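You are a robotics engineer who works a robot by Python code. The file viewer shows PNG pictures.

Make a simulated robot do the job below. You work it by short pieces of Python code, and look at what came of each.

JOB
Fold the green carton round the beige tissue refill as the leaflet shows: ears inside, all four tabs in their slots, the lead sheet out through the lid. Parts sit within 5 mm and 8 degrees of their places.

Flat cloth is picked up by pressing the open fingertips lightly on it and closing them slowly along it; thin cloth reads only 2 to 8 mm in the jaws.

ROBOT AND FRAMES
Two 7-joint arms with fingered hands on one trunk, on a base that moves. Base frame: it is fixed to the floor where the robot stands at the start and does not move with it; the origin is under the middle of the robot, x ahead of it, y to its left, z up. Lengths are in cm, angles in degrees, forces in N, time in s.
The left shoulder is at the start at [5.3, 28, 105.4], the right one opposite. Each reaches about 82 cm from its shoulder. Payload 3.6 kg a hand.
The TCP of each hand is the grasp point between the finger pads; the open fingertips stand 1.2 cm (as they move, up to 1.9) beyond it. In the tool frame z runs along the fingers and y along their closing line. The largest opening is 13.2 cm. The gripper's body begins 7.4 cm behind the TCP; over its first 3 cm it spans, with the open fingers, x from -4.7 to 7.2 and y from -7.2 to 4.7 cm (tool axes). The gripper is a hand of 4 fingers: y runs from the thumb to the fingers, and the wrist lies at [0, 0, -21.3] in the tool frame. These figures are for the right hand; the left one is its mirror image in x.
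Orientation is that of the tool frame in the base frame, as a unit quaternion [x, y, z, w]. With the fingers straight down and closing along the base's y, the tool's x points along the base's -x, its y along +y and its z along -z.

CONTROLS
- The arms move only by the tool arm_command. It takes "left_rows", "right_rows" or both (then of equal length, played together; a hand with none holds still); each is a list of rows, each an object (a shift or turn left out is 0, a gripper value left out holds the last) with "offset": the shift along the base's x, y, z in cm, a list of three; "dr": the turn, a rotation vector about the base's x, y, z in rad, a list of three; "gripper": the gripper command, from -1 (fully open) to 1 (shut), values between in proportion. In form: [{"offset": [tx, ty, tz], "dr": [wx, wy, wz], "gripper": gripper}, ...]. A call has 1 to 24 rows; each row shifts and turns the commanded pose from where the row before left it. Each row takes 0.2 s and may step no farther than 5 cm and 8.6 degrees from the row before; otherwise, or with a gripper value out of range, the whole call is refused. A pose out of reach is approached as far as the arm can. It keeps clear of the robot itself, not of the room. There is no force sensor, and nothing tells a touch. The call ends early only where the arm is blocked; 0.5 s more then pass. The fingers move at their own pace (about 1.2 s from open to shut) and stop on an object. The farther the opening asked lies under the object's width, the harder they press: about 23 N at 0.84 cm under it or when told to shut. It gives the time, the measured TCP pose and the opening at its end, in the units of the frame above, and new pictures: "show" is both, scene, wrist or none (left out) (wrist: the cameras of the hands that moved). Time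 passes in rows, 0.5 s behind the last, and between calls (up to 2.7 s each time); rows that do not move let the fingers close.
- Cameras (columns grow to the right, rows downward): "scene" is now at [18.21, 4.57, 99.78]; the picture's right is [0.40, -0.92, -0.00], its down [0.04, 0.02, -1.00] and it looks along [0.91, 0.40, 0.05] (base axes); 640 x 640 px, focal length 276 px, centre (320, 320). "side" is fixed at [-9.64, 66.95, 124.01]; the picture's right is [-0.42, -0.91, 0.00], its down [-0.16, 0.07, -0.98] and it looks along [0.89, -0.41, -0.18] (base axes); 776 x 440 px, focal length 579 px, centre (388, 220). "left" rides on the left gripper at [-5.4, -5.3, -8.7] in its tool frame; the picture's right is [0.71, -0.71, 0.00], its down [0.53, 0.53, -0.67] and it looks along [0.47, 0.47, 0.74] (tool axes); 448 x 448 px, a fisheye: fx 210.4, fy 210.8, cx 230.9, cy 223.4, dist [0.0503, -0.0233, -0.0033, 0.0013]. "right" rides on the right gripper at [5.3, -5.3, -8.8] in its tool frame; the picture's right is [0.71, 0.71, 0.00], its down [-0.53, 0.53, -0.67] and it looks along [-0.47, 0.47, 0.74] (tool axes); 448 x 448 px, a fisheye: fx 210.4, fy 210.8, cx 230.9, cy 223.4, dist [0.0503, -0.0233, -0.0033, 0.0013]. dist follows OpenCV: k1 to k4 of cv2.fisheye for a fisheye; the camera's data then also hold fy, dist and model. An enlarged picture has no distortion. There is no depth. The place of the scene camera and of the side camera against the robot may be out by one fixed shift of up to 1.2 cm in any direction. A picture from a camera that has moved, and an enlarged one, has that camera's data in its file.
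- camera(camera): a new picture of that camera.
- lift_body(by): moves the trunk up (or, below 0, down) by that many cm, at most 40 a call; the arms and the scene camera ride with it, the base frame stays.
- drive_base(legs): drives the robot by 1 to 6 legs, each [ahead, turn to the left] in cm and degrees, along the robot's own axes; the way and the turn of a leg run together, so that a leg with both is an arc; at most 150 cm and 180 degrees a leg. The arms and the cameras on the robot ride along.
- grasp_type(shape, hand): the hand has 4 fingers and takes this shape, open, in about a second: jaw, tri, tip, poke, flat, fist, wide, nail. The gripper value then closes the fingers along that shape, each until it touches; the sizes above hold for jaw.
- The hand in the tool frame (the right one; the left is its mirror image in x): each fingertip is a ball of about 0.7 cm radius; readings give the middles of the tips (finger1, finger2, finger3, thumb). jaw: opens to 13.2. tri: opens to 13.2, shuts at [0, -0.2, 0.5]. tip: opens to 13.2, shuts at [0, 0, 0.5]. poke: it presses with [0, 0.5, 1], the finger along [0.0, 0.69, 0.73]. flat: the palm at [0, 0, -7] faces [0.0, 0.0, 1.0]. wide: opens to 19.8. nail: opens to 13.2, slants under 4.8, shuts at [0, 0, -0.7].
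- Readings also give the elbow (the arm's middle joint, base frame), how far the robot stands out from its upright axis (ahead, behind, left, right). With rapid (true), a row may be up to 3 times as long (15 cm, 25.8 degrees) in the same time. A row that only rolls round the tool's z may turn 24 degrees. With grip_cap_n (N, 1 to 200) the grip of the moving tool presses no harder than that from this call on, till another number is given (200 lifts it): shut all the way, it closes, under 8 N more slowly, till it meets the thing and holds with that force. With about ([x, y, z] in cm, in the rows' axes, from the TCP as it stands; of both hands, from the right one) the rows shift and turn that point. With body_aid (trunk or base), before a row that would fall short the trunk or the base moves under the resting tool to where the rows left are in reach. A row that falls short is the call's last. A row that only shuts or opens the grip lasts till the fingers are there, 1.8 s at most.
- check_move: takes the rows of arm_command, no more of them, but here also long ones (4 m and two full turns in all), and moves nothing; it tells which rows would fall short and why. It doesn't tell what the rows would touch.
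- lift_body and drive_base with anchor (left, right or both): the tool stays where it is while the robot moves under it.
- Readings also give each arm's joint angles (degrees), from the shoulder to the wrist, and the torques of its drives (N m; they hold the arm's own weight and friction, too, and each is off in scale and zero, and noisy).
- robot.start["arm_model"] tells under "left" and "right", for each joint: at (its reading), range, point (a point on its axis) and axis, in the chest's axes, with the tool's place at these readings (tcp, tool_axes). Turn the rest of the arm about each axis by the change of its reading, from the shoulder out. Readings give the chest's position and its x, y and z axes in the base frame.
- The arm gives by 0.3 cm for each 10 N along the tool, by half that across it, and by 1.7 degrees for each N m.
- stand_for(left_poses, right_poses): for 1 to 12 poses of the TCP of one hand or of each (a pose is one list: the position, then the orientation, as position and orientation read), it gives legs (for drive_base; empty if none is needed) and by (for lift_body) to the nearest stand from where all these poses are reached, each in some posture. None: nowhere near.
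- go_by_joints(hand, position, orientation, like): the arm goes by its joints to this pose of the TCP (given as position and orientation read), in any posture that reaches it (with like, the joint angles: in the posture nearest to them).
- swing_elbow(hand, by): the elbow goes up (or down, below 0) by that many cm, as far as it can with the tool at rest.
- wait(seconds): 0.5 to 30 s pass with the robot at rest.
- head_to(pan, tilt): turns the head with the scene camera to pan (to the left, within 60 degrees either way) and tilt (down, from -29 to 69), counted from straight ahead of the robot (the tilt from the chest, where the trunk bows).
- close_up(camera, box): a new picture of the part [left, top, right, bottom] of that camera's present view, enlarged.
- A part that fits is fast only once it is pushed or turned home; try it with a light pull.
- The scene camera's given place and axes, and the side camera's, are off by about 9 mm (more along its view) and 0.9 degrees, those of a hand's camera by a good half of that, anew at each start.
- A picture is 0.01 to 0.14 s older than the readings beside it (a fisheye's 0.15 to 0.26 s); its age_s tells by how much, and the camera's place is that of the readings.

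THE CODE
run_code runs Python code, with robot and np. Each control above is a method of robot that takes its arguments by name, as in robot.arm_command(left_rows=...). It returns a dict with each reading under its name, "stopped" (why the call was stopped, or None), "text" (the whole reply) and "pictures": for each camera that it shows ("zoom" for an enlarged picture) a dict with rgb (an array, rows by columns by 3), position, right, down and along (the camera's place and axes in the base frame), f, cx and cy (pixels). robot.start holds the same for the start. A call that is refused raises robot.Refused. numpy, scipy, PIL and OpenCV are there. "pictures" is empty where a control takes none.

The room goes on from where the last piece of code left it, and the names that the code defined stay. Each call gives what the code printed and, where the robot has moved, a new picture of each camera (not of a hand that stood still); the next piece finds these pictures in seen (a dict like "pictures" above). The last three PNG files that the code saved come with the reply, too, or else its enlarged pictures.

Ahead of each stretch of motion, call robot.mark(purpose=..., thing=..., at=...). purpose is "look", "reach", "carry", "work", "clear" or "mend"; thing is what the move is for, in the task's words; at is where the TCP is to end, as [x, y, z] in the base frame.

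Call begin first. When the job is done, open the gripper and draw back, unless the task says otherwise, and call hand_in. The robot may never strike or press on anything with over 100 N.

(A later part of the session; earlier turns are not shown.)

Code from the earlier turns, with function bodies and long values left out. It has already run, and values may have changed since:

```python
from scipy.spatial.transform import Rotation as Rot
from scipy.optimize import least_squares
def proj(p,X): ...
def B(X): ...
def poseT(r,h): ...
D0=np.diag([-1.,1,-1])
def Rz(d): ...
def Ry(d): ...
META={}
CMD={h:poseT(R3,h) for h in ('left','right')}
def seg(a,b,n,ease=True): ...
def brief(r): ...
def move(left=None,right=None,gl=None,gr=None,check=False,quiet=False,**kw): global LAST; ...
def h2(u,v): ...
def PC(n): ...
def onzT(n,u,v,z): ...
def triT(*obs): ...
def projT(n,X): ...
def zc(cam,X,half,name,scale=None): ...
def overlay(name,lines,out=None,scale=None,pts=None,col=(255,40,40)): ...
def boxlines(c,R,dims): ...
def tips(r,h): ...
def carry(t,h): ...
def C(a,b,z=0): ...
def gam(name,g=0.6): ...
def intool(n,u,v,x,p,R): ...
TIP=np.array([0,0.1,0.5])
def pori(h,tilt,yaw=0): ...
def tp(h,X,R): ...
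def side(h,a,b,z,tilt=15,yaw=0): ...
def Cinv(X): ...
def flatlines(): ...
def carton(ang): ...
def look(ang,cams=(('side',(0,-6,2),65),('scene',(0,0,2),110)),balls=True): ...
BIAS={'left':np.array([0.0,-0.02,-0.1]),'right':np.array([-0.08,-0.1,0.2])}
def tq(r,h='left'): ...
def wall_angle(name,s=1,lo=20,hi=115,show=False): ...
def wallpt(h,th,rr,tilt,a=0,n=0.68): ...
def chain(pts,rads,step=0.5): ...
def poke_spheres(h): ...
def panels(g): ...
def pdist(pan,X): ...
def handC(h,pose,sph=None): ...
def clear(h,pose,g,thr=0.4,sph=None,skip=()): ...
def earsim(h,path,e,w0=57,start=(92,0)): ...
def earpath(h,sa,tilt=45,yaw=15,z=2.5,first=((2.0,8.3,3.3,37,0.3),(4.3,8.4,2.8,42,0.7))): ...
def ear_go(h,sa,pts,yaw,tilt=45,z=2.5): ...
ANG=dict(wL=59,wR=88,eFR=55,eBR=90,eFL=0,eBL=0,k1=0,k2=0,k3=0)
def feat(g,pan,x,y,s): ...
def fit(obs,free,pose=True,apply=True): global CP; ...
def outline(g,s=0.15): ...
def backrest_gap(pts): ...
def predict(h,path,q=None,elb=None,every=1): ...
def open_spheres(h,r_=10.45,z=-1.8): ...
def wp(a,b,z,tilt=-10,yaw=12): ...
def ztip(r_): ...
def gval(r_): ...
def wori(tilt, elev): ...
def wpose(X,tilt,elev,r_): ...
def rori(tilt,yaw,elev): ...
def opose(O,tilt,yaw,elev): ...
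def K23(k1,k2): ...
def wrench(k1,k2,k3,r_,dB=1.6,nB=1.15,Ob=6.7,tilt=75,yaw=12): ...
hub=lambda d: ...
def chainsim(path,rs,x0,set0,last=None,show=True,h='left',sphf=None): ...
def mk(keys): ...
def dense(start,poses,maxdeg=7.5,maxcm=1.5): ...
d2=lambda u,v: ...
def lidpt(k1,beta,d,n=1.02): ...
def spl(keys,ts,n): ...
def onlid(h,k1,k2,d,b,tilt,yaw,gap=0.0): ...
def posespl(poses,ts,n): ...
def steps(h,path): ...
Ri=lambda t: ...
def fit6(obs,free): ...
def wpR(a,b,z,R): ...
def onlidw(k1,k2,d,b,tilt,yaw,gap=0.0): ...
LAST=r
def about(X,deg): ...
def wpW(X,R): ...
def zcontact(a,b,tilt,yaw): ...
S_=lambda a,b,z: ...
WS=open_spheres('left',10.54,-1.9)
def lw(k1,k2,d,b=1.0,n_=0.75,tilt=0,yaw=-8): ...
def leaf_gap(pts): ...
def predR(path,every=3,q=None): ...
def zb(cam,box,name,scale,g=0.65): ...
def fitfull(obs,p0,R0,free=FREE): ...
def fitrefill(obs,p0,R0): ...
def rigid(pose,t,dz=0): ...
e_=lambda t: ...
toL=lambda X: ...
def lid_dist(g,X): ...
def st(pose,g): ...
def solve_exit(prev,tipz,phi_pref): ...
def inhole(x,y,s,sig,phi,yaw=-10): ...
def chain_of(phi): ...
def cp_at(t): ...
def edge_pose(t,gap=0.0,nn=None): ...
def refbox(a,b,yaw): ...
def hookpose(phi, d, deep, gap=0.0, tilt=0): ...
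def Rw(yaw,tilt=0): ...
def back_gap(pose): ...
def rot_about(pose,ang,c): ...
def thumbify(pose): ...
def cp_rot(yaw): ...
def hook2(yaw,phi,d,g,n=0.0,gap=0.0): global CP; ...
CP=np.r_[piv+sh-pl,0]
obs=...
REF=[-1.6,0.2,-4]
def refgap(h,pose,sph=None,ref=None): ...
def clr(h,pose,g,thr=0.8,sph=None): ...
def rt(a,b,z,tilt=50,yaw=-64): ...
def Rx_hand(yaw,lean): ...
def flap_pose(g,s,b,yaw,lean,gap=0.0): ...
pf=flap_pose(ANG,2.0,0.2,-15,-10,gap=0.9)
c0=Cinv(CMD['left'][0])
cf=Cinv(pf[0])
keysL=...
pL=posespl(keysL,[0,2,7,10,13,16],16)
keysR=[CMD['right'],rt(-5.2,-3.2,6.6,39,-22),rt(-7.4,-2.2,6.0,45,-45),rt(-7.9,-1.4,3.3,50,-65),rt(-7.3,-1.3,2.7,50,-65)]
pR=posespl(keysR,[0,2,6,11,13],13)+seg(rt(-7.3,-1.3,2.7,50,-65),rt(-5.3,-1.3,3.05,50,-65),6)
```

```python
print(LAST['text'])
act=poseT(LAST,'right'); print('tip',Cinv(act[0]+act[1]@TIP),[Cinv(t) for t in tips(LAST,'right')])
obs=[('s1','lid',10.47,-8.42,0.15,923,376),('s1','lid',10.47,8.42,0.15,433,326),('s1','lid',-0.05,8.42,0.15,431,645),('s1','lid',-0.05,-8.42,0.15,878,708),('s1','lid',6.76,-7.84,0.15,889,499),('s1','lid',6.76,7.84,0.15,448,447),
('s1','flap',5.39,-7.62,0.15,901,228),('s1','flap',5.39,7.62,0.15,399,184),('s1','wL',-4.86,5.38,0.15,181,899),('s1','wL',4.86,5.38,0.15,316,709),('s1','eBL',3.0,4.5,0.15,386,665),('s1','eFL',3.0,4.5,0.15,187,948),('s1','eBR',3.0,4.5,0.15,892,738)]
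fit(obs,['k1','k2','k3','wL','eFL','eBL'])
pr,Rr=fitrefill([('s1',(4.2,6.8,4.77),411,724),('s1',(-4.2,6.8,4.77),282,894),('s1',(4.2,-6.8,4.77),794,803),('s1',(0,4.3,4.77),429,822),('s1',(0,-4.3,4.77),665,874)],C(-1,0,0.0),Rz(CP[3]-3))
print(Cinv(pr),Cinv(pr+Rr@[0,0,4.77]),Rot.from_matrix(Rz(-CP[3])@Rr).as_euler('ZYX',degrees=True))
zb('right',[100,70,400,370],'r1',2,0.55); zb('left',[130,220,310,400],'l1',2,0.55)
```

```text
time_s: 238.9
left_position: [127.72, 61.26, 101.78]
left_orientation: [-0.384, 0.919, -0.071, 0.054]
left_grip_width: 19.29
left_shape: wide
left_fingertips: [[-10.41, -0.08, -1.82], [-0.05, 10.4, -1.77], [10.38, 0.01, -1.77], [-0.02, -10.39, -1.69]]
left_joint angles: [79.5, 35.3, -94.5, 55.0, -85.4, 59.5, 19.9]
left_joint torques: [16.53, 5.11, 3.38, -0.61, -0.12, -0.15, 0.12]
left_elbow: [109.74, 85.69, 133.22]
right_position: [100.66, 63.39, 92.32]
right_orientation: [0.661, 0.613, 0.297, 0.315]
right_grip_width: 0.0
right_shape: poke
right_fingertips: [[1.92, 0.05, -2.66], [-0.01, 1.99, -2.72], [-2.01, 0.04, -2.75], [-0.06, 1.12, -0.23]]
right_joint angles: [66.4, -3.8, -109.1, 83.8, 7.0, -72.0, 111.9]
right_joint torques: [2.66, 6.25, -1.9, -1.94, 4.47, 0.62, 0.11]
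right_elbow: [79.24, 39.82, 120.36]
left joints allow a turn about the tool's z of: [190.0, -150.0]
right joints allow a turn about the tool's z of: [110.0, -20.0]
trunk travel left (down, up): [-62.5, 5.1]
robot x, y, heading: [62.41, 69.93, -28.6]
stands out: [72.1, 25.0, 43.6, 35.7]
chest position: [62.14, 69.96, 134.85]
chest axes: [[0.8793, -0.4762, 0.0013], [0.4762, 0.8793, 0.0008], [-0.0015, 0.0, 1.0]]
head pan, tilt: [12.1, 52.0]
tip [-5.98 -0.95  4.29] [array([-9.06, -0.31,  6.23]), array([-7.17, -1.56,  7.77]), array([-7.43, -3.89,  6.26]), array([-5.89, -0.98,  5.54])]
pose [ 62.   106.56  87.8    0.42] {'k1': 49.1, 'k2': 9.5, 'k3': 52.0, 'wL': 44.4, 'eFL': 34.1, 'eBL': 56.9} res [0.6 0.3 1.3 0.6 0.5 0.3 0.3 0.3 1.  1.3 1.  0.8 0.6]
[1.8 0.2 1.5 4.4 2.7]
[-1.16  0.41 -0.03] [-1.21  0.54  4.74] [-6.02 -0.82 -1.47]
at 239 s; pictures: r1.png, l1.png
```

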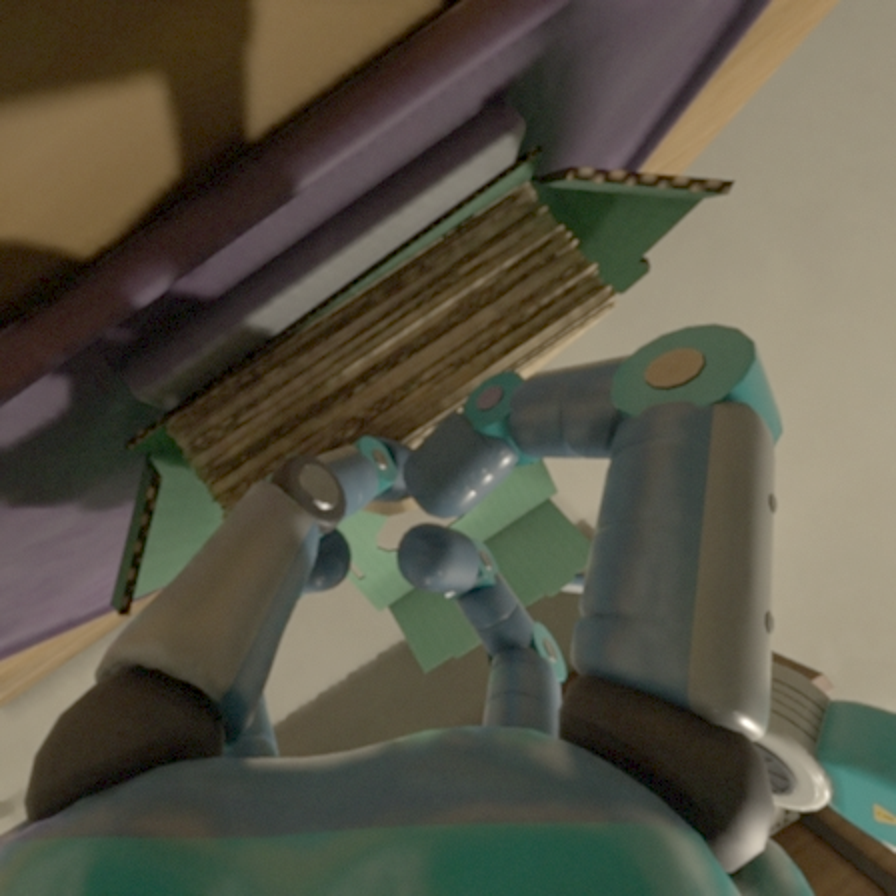

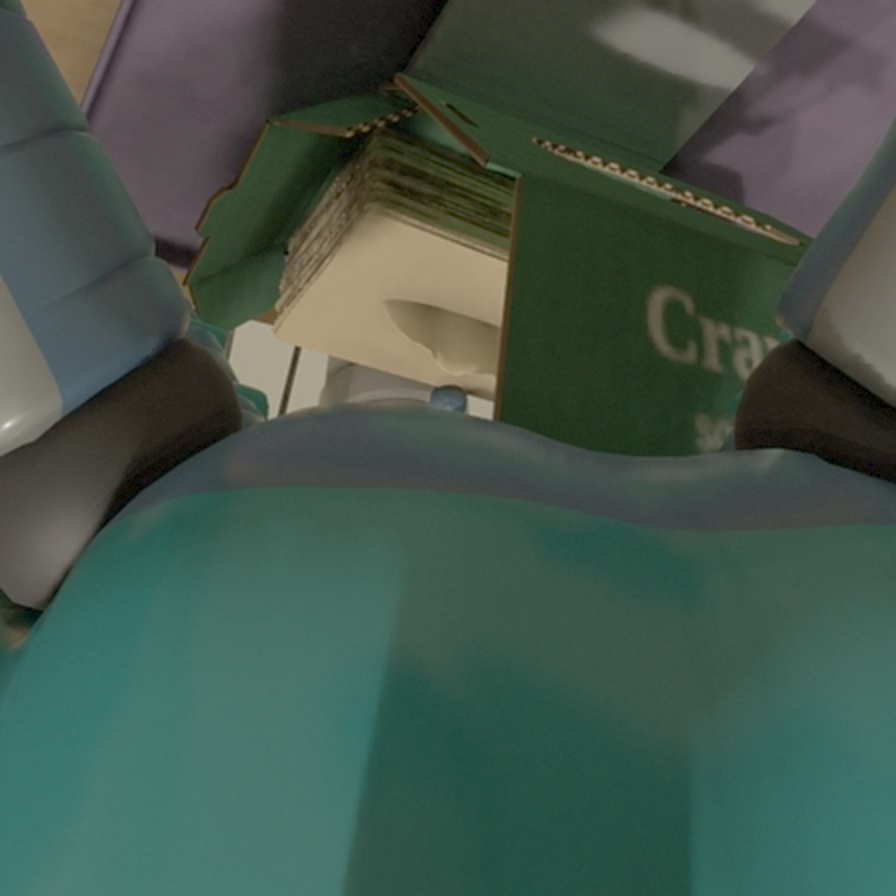

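```python
REF=[-1.2,0.45,-6]
keysR=[CMD['right'],rt(-5.8,-1.1,5.2,50,-65),rt(-6.1,-0.9,6.9,50,-64),rt(-8.0,-0.3,6.5,50,-62),rt(-8.3,0.1,4.2,50,-60.5),rt(-7.7,0.2,2.5,50,-60.5)]
pR=posespl(keysR,[0,2,4,7,10,13],13)
print(steps('right',pR))
for p_ in pR: print(Cinv(p_[0]+p_[1]@TIP+BIAS['right']),refgap('right',p_),clr('right',p_,ANG))
REF=[0,0.45,0]; p_=rt(-5.25,0.2,2.6,50,-60.5); print(refgap('right',p_),clr('right',p_,ANG)); REF=[-1.2,0.45,-6]
move(right=pR,check=True)
```

```text
[1.2 0.7]
[-5.63 -1.25  4.18] {'sx-': 0.35, 'thumb': -0.76} {}
[-5.8 -1.1  5.2] {'thumb': -0.47} {}
[-5.93 -1.    6.29] {'thumb': 0.55} {}
[-6.1 -0.9  6.9] {} {}
[-6.66 -0.72  6.85] {} {}
[-7.48 -0.5   6.7 ] {} {}
[-8.  -0.3  6.5] {} {}
[-8.15 -0.14  5.95] {} {}
[-8.26  0.01  5.04] {} {}
[-8.3  0.1  4.2] {} {}
[-8.22  0.15  3.57] {} {}
[-8.01  0.19  3.  ] {} {}
[-7.7  0.2  2.5] {} {}
{'sx-': 0.26, 'thumb': 0.27} {}
every row is in reach
right fingertips at the last pose, as now bent (base frame): [[97.9, 67.2, 92.3], [99.2, 65.3, 93.8], [97.9, 63.3, 92.3], [100.5, 65.3, 91.5]]
at 239 s; pictures: scene, side
```

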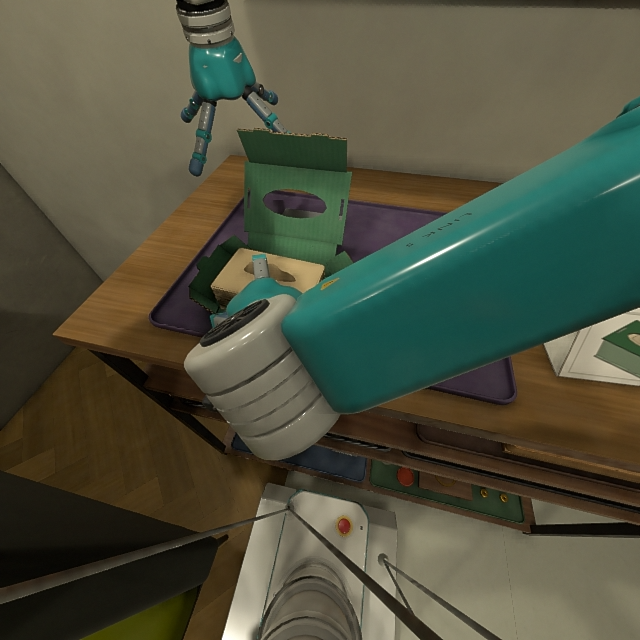

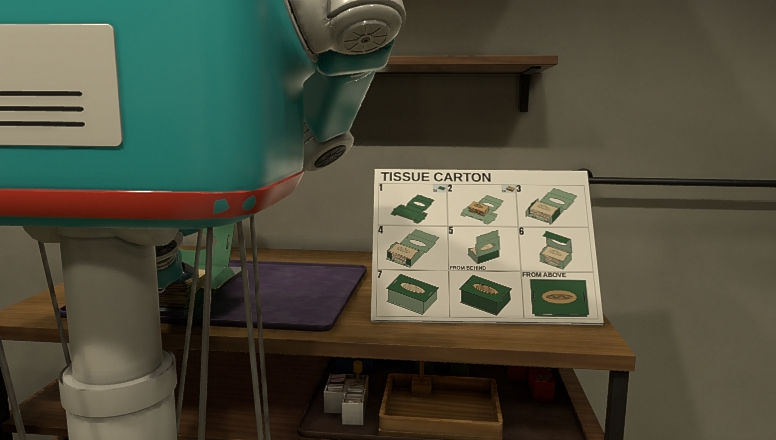

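```python
def free(h,r,tol=0.45):
    e=poseT(r,h)[0]-CMD[h][0]-BIAS[h]; th=np.array(r[h+'_fingertips'][3]); print('  dev',e,'thumb',th); return np.linalg.norm(e)<tol and np.linalg.norm(th-TIP)<0.3
robot.mark(purpose='mend',thing='beige tissue refill (front face)',at=[float(x) for x in B(pR[-1][0])])
r=move(right=pR[:7],quiet=True)
if free('right',r):
    r=move(right=pR[7:]); free('right',r)
zb('right',[100,70,400,370],'r1',2,0.55)
zb('scene',[150,90,430,370],'s1',2); overlay('s1',outline(ANG)+refbox(*REF),out='s1o',scale=2)
```

```text
dev [-0.2  -0.04  0.2 ] thumb [ 0.08 -1.5   1.2 ]
at 241 s; pictures: scene, right, left, side, r1.png, s1.png, s1o.png
```

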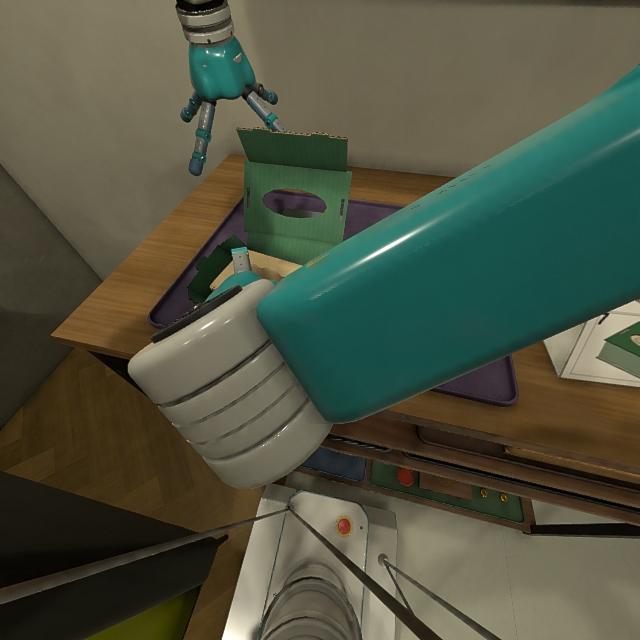

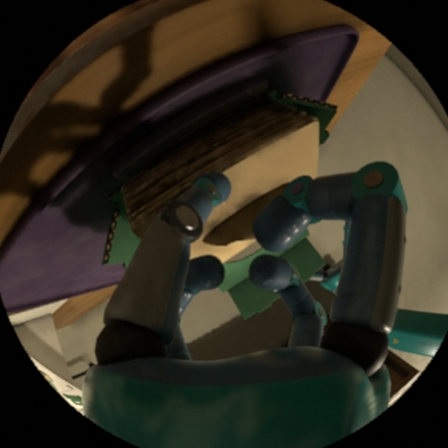

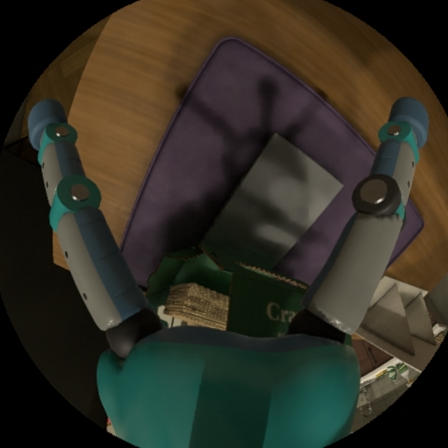

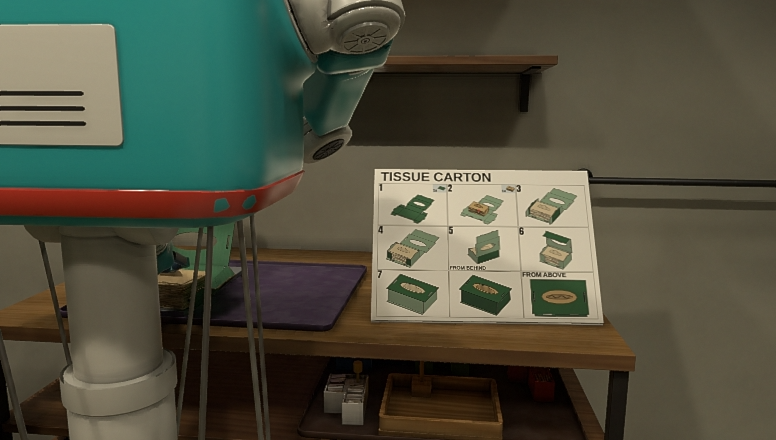

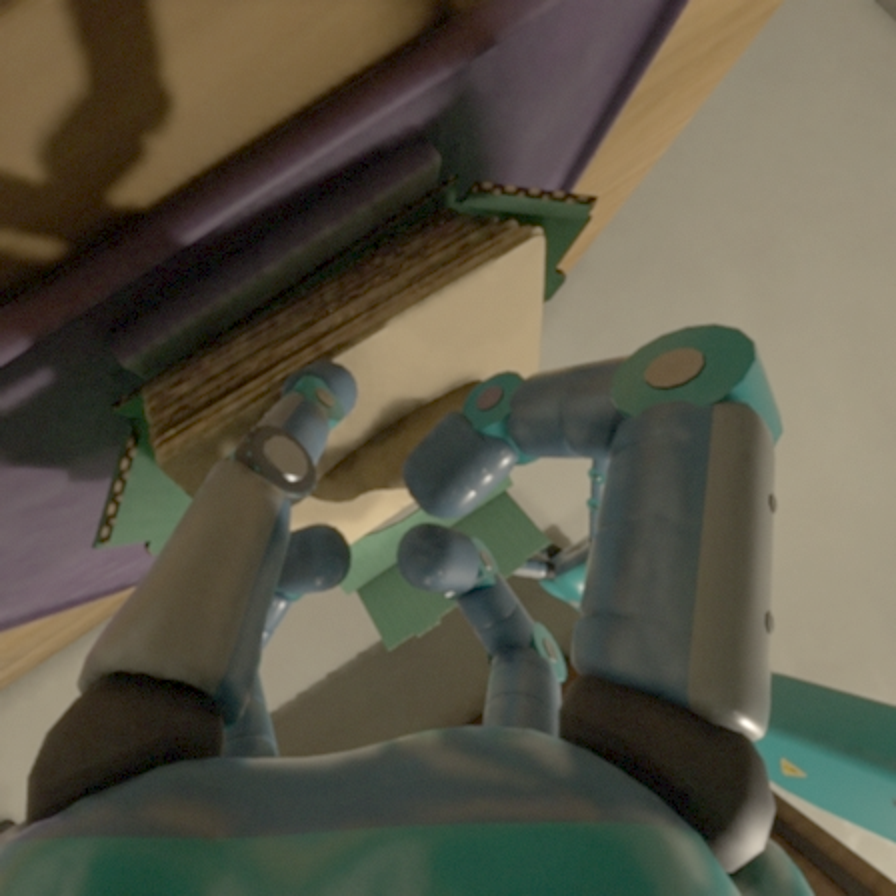

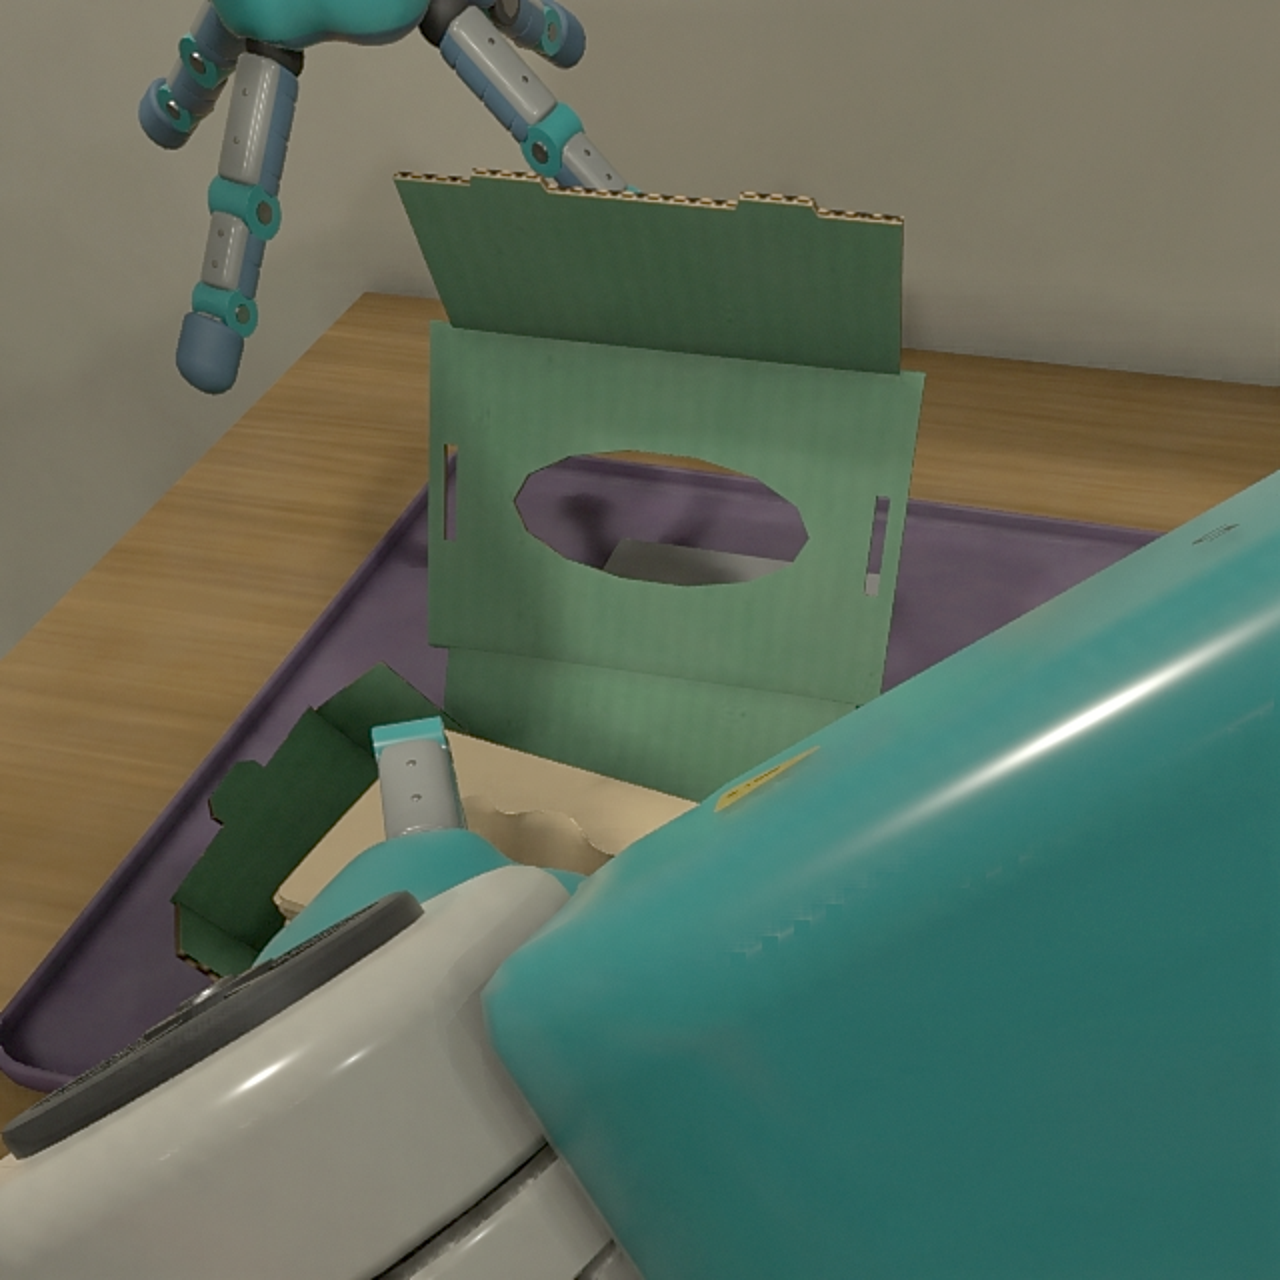

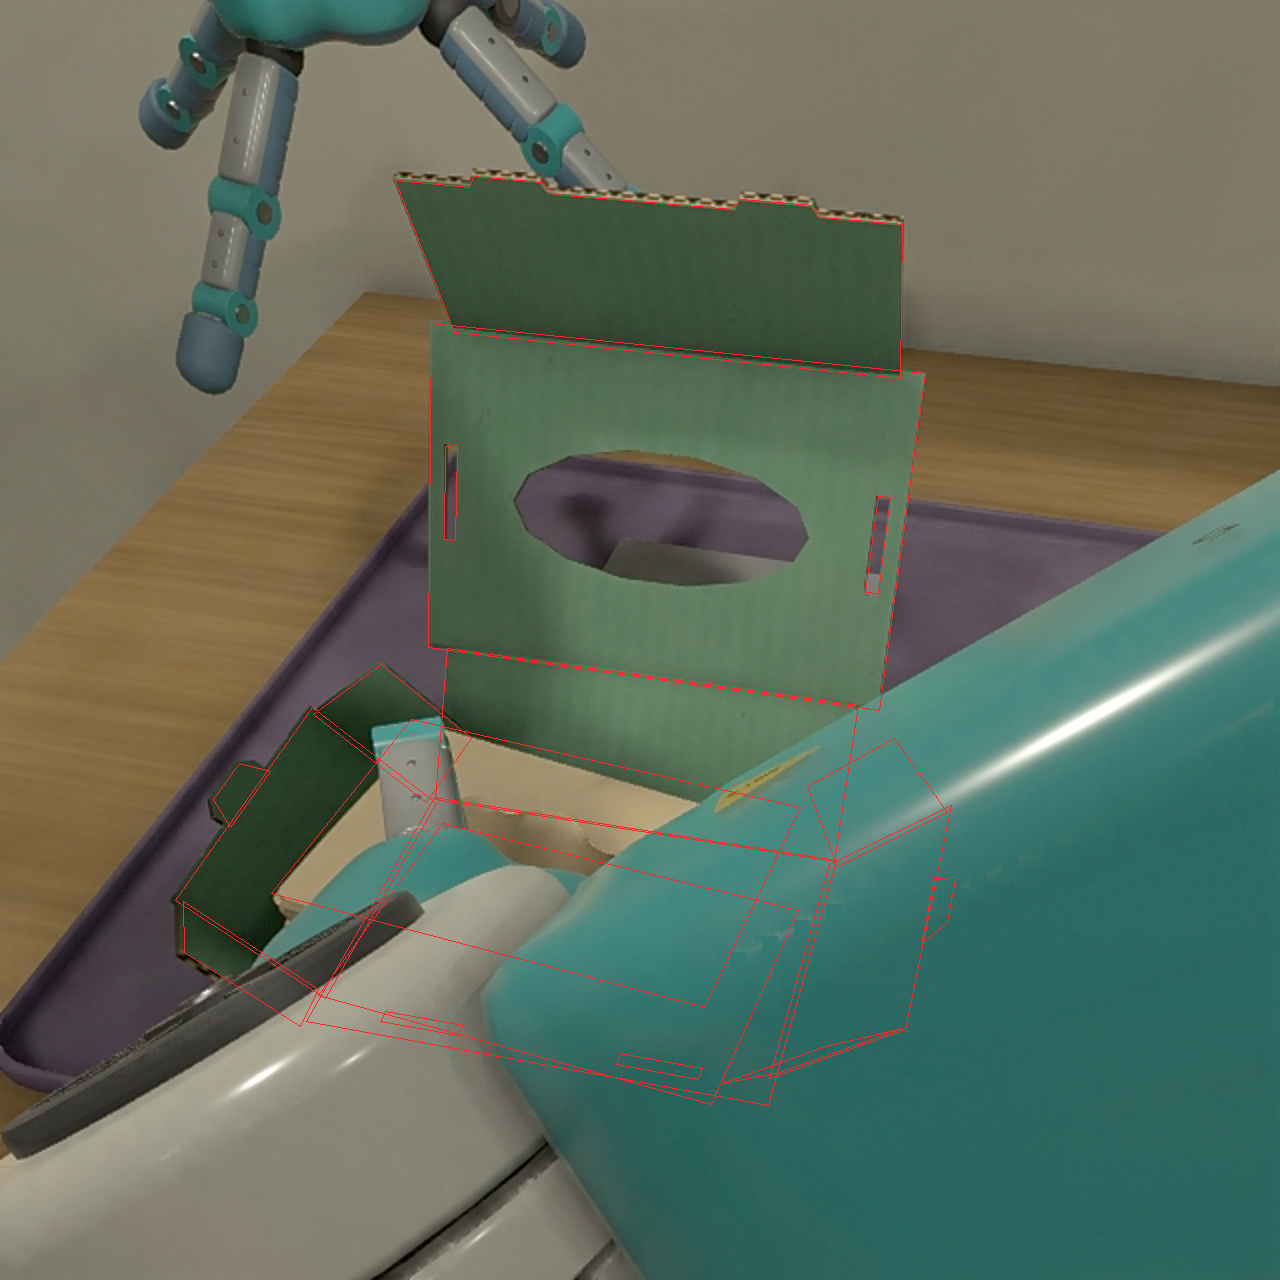

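```python
r=robot.camera(camera='right'); print(r.keys()); print(r['text'][:1500])
zb('right',[100,70,400,370],'r1',2,0.55); zb('left',[130,220,310,400],'l1',2,0.55); zb('side',[130,200,290,340],'d1',1,0.6)
```

```text
dict_keys(['stopped', 'text', 'taken', 'pictures'])
taken
at 241 s; pictures: r1.png, l1.png, d1.png
```

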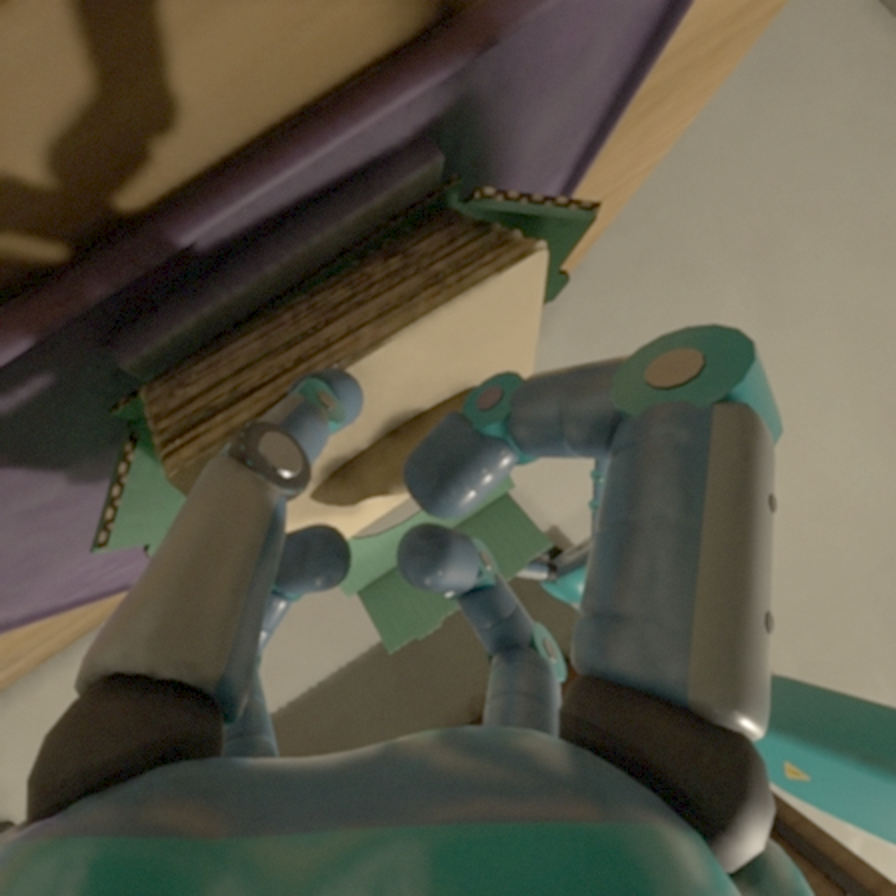

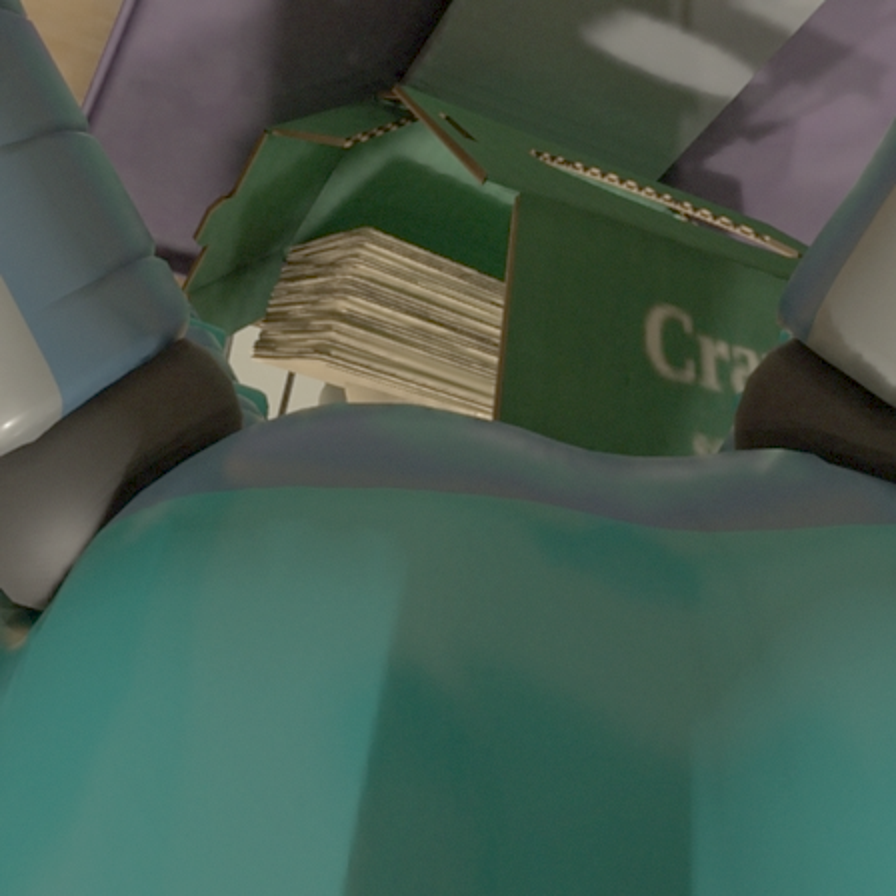

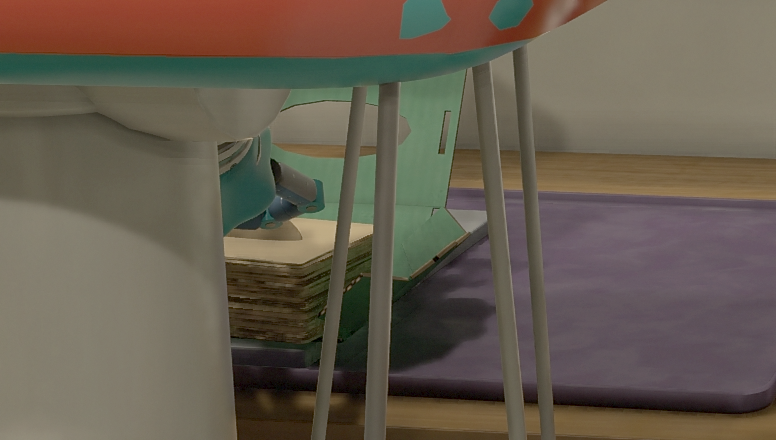

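```python
r=robot.wait(seconds=1.0); LAST=r; brief(r); print(r['right_fingertips'],r['right_joint torques'],Cinv(tips(r,'right')[3]))
zb('right',[100,70,400,370],'r1',2,0.55); zb('left',[130,220,310,400],'l1',2,0.55); zb('side',[130,200,290,340],'d1',1,0.6)
```

```text
t 242.3 stopped None chest z 134.84
left [ 80.22 116.96 101.57] err [ 0.09 -0.1  -0.08] [-0.19 -0.01  0.13] w 19.29 elbow [ 52.19 129.08 133.22] j [79.6, 35.3, -94.5, 55.1, -85.4, 59.5, 19.9]
right [ 53.51 106.05  94.6 ] err [-0.05 -0.06  0.26] [ 0.12  0.14 -0.13] w 0.0 elbow [ 49.29  74.6  121.63] j [68.8, -3.6, -107.4, 89.8, 9.4, -75.1, 109.9]
[[1.92, 0.05, -2.66], [-0.01, 1.99, -2.72], [-2.01, 0.04, -2.75], [-0.03, 0.05, 0.53]] [8.33, -0.2, 6.36, 1.22, -0.68, -0.28, 0.07] [-8.09 -0.27  6.5 ]
at 242 s; pictures: scene, side, r1.png, l1.png, d1.png
```

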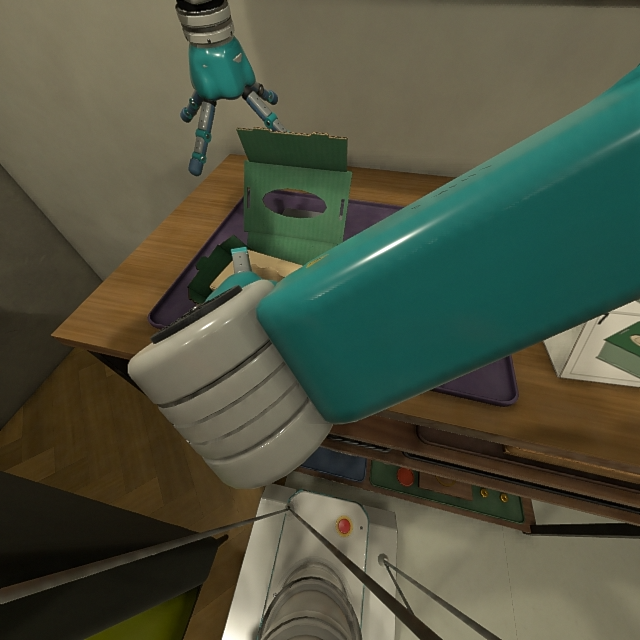

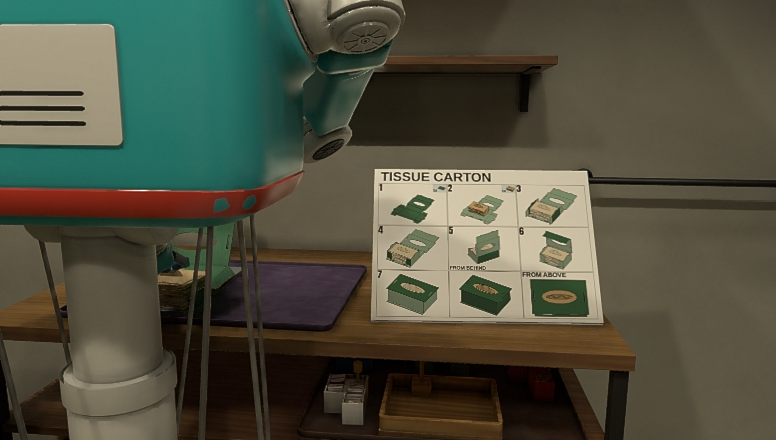

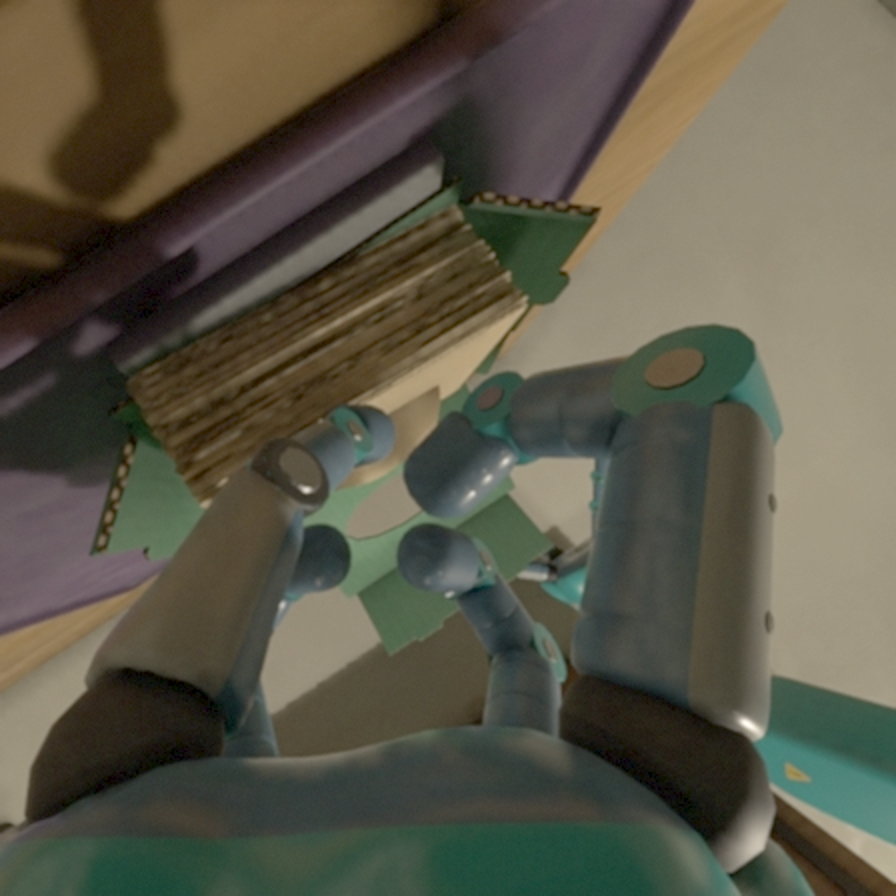

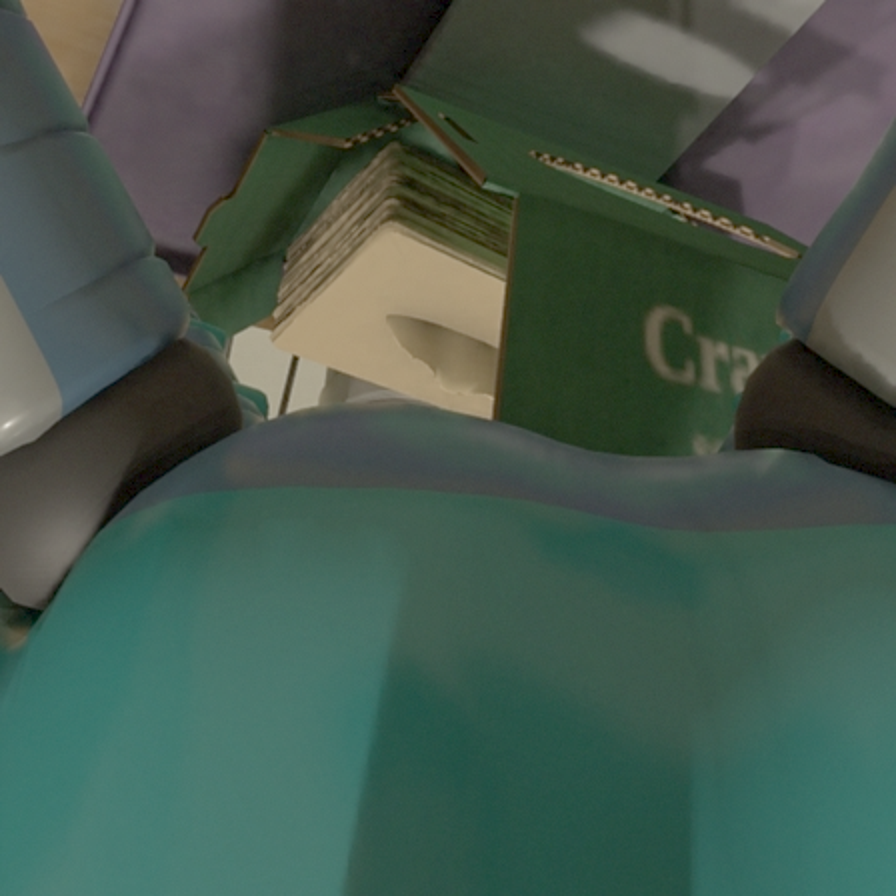

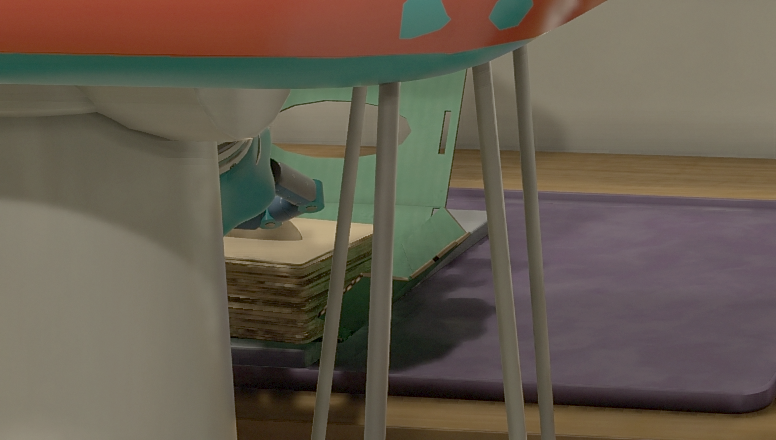

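```python
obsC=[('r1','base',-5.91,7.72,0.0,457,184),('r1','base',-5.91,-7.72,0.0,110,410),('r1','eFL',3.0,4.5,0,598,210),('r1','eFL',3.0,0.58,0,470,197),('r1','eFR',3.0,4.5,0,97,553),('r1','eFR',3.0,0.58,0,130,440),('r1','lid',10.47,-8.42,0.15,345,594),('r1','flap',5.39,-7.62,0.15,390,652),('r1','flap',5.39,7.62,0.15,551,545)]
p,R,g=fitfull(obsC,CP[:3],Rz(CP[3]),free=['eFL','eFR','wR'])
def fitflat(obs,p,R,x0):
    pcs={n_:PC(n_) for n_ in {o[0] for o in obs}}
    def f(x): return np.concatenate([proj(pcs[n_],B(p+R@(np.array([x[0],x[1],0])+Rz(x[2])@np.array(X))))-((u,v) if META[n_][0]=='side' else h2(u,v)) for n_,X,u,v in obs])
    s=least_squares(f,x0,loss='soft_l1',f_scale=2); print('refill',s.x,np.hypot(*s.fun.reshape(-1,2).T).round(1)); return s.x
x=fitflat([('r1',(-4.25,-6.85,0.05),130,385),('r1',(-4.25,6.85,0.05),458,208),('r1',(-4.25,6.85,4.77),527,298),('r1',(-4.25,-6.85,4.77),207,503)],p,R,[-1.2,0.4,-6])
zb('scene',[150,90,430,370],'s1',2); overlay('s1',outline(ANG)+refbox(*x),out='s1o',scale=2)
overlay('r1',outline(ANG)+refbox(*x),out='r1o',scale=2); overlay('l1',outline(ANG)+refbox(*x),out='l1o',scale=2)
```

```text
[ 62.   106.47  87.73] yaw,pitch,roll [1.1 0.1 0.5] {'eFL': 32.3, 'eFR': 41.0, 'wR': 41.4} [0.9 4.3 1.  0.8 0.7 1.  1.5 1.9 0.3]
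refill [-1.67  0.34 -8.22] [2.2 2.1 1.4 3.1]
at 242 s; pictures: s1o.png, r1o.png, l1o.png
```

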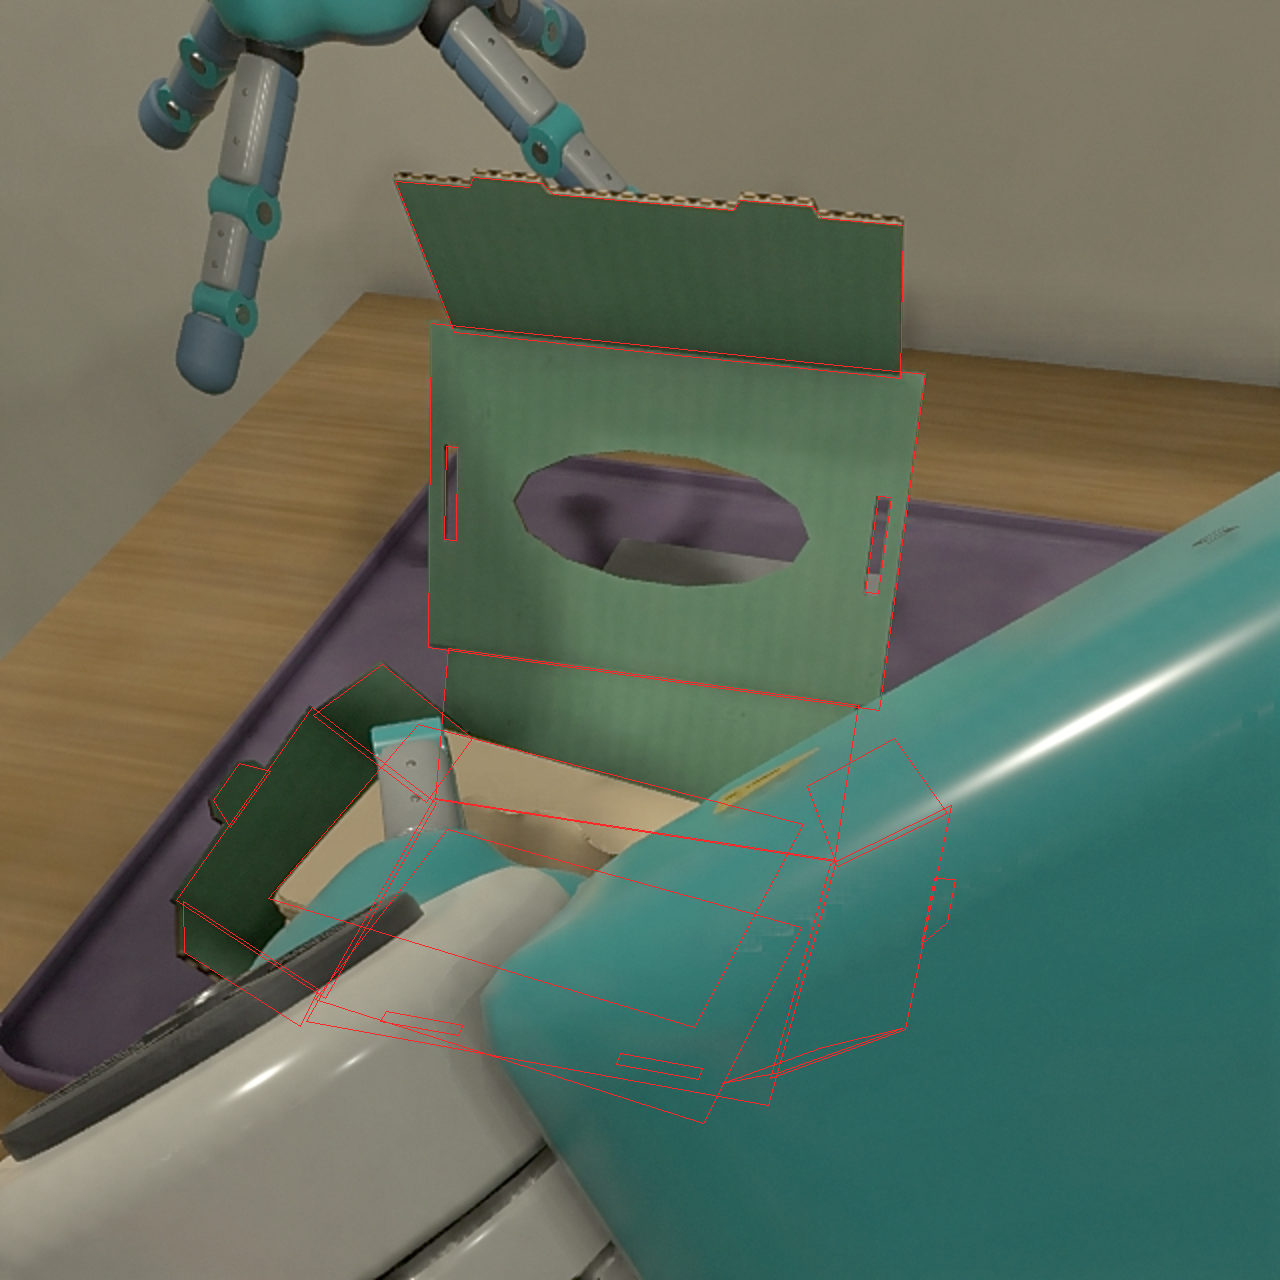

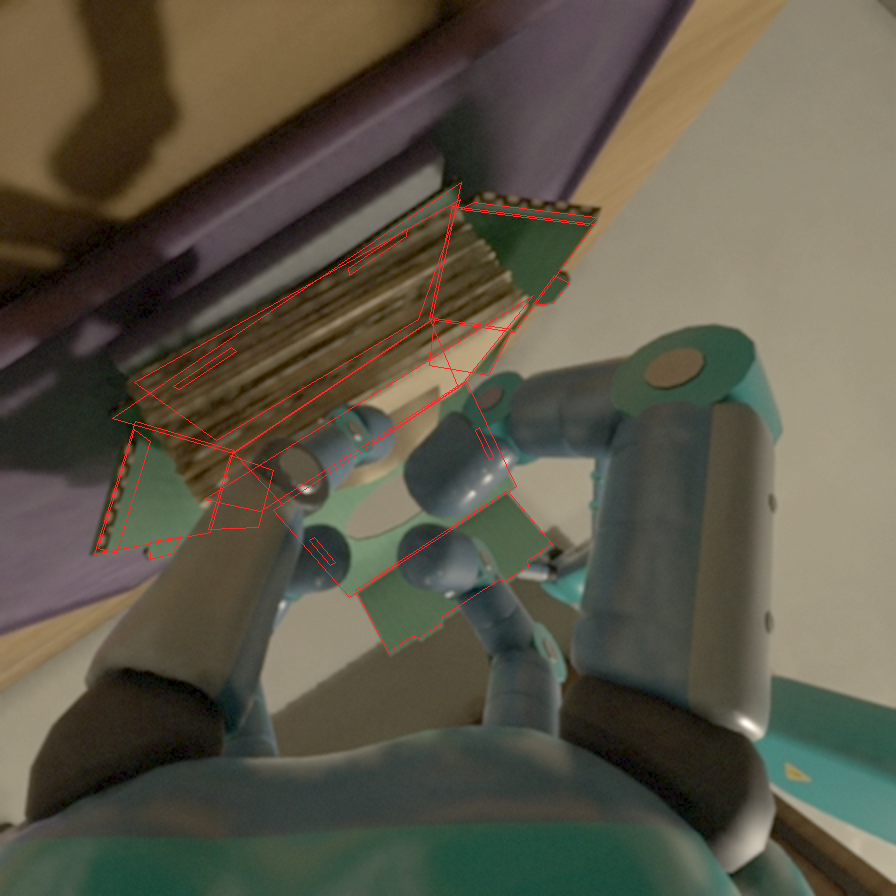

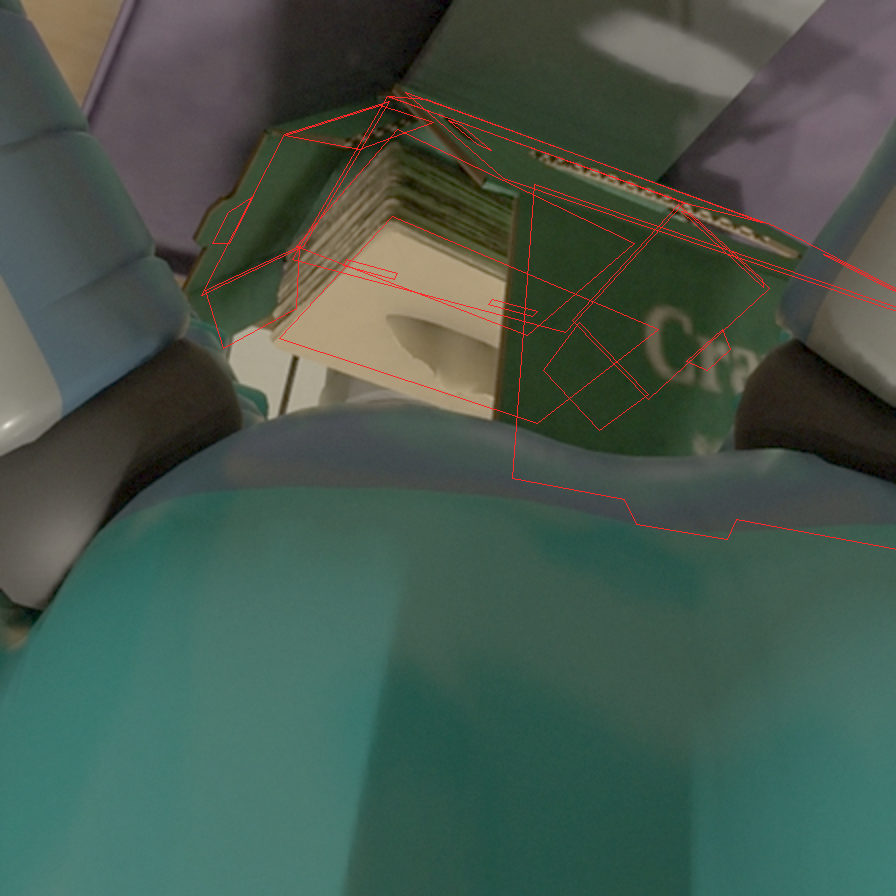

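```python
REF=[-1.67,0.34,-8.2]; ANG.update(eFR=42,eFL=33.5)
keysR=[CMD['right'],rt(-8.45,0.1,4.6,50,-60.5),rt(-8.2,0.2,2.8,50,-60.5),rt(-7.5,0.2,2.4,50,-60.5)]
pR=posespl(keysR,[0,2.5,5,7],7)+seg(keysR[-1],rt(-5.25,0.2,2.55,50,-60.5),7,ease=False)
for p_ in pR[:8]: print(Cinv(p_[0]+p_[1]@TIP+BIAS['right']),refgap('right',p_),clr('right',p_,ANG))
robot.mark(purpose='mend',thing='beige tissue refill (push it back to the middle of the carton)',at=[float(x) for x in B(pR[-1][0])])
r=move(right=pR); free('right',r)
zb('right',[100,70,400,370],'r1',2,0.55); overlay('r1',outline(ANG)+refbox(0,0.3,0),out='r1o',scale=2)
zb('scene',[150,90,430,370],'s1',2); overlay('s1',outline(ANG)+refbox(0,0.3,0),out='s1o',scale=2)
```

```text
[-8.27 -0.1   5.73] {} {}
[-8.43  0.06  4.97] {} {}
[-8.44  0.13  4.2 ] {} {}
[-8.34  0.18  3.37] {} {}
[-8.2  0.2  2.8] {'sx-': 0.74} {}
[-7.93  0.2   2.52] {'sx-': 0.42} {}
[-7.5  0.2  2.4] {'sx-': -0.0, 'thumb': 0.75} {}
[-7.18  0.2   2.42] {'sx-': -0.32, 'thumb': 0.43} {}
t 245.5 stopped None chest z 134.87
left [ 80.22 116.96 101.56] err [ 0.09 -0.1  -0.09] [-0.19 -0.01  0.13] w 19.29 elbow [ 52.18 128.54 132.9 ] j [79.5, 35.2, -94.5, 55.0, -85.4, 59.4, 19.9]
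right [ 56.26 106.43  90.64] err [-0.05 -0.19  0.25] [0.29 0.07 0.03] w 0.0 elbow [ 48.42  74.91 120.14] j [66.2, -5.3, -110.6, 78.1, 7.2, -64.3, 110.1]
  dev [-0.1  -0.07  0.05] thumb [-0.03  0.05  0.53]
at 245 s; pictures: scene, right, side, r1o.png, s1.png, s1o.png
```

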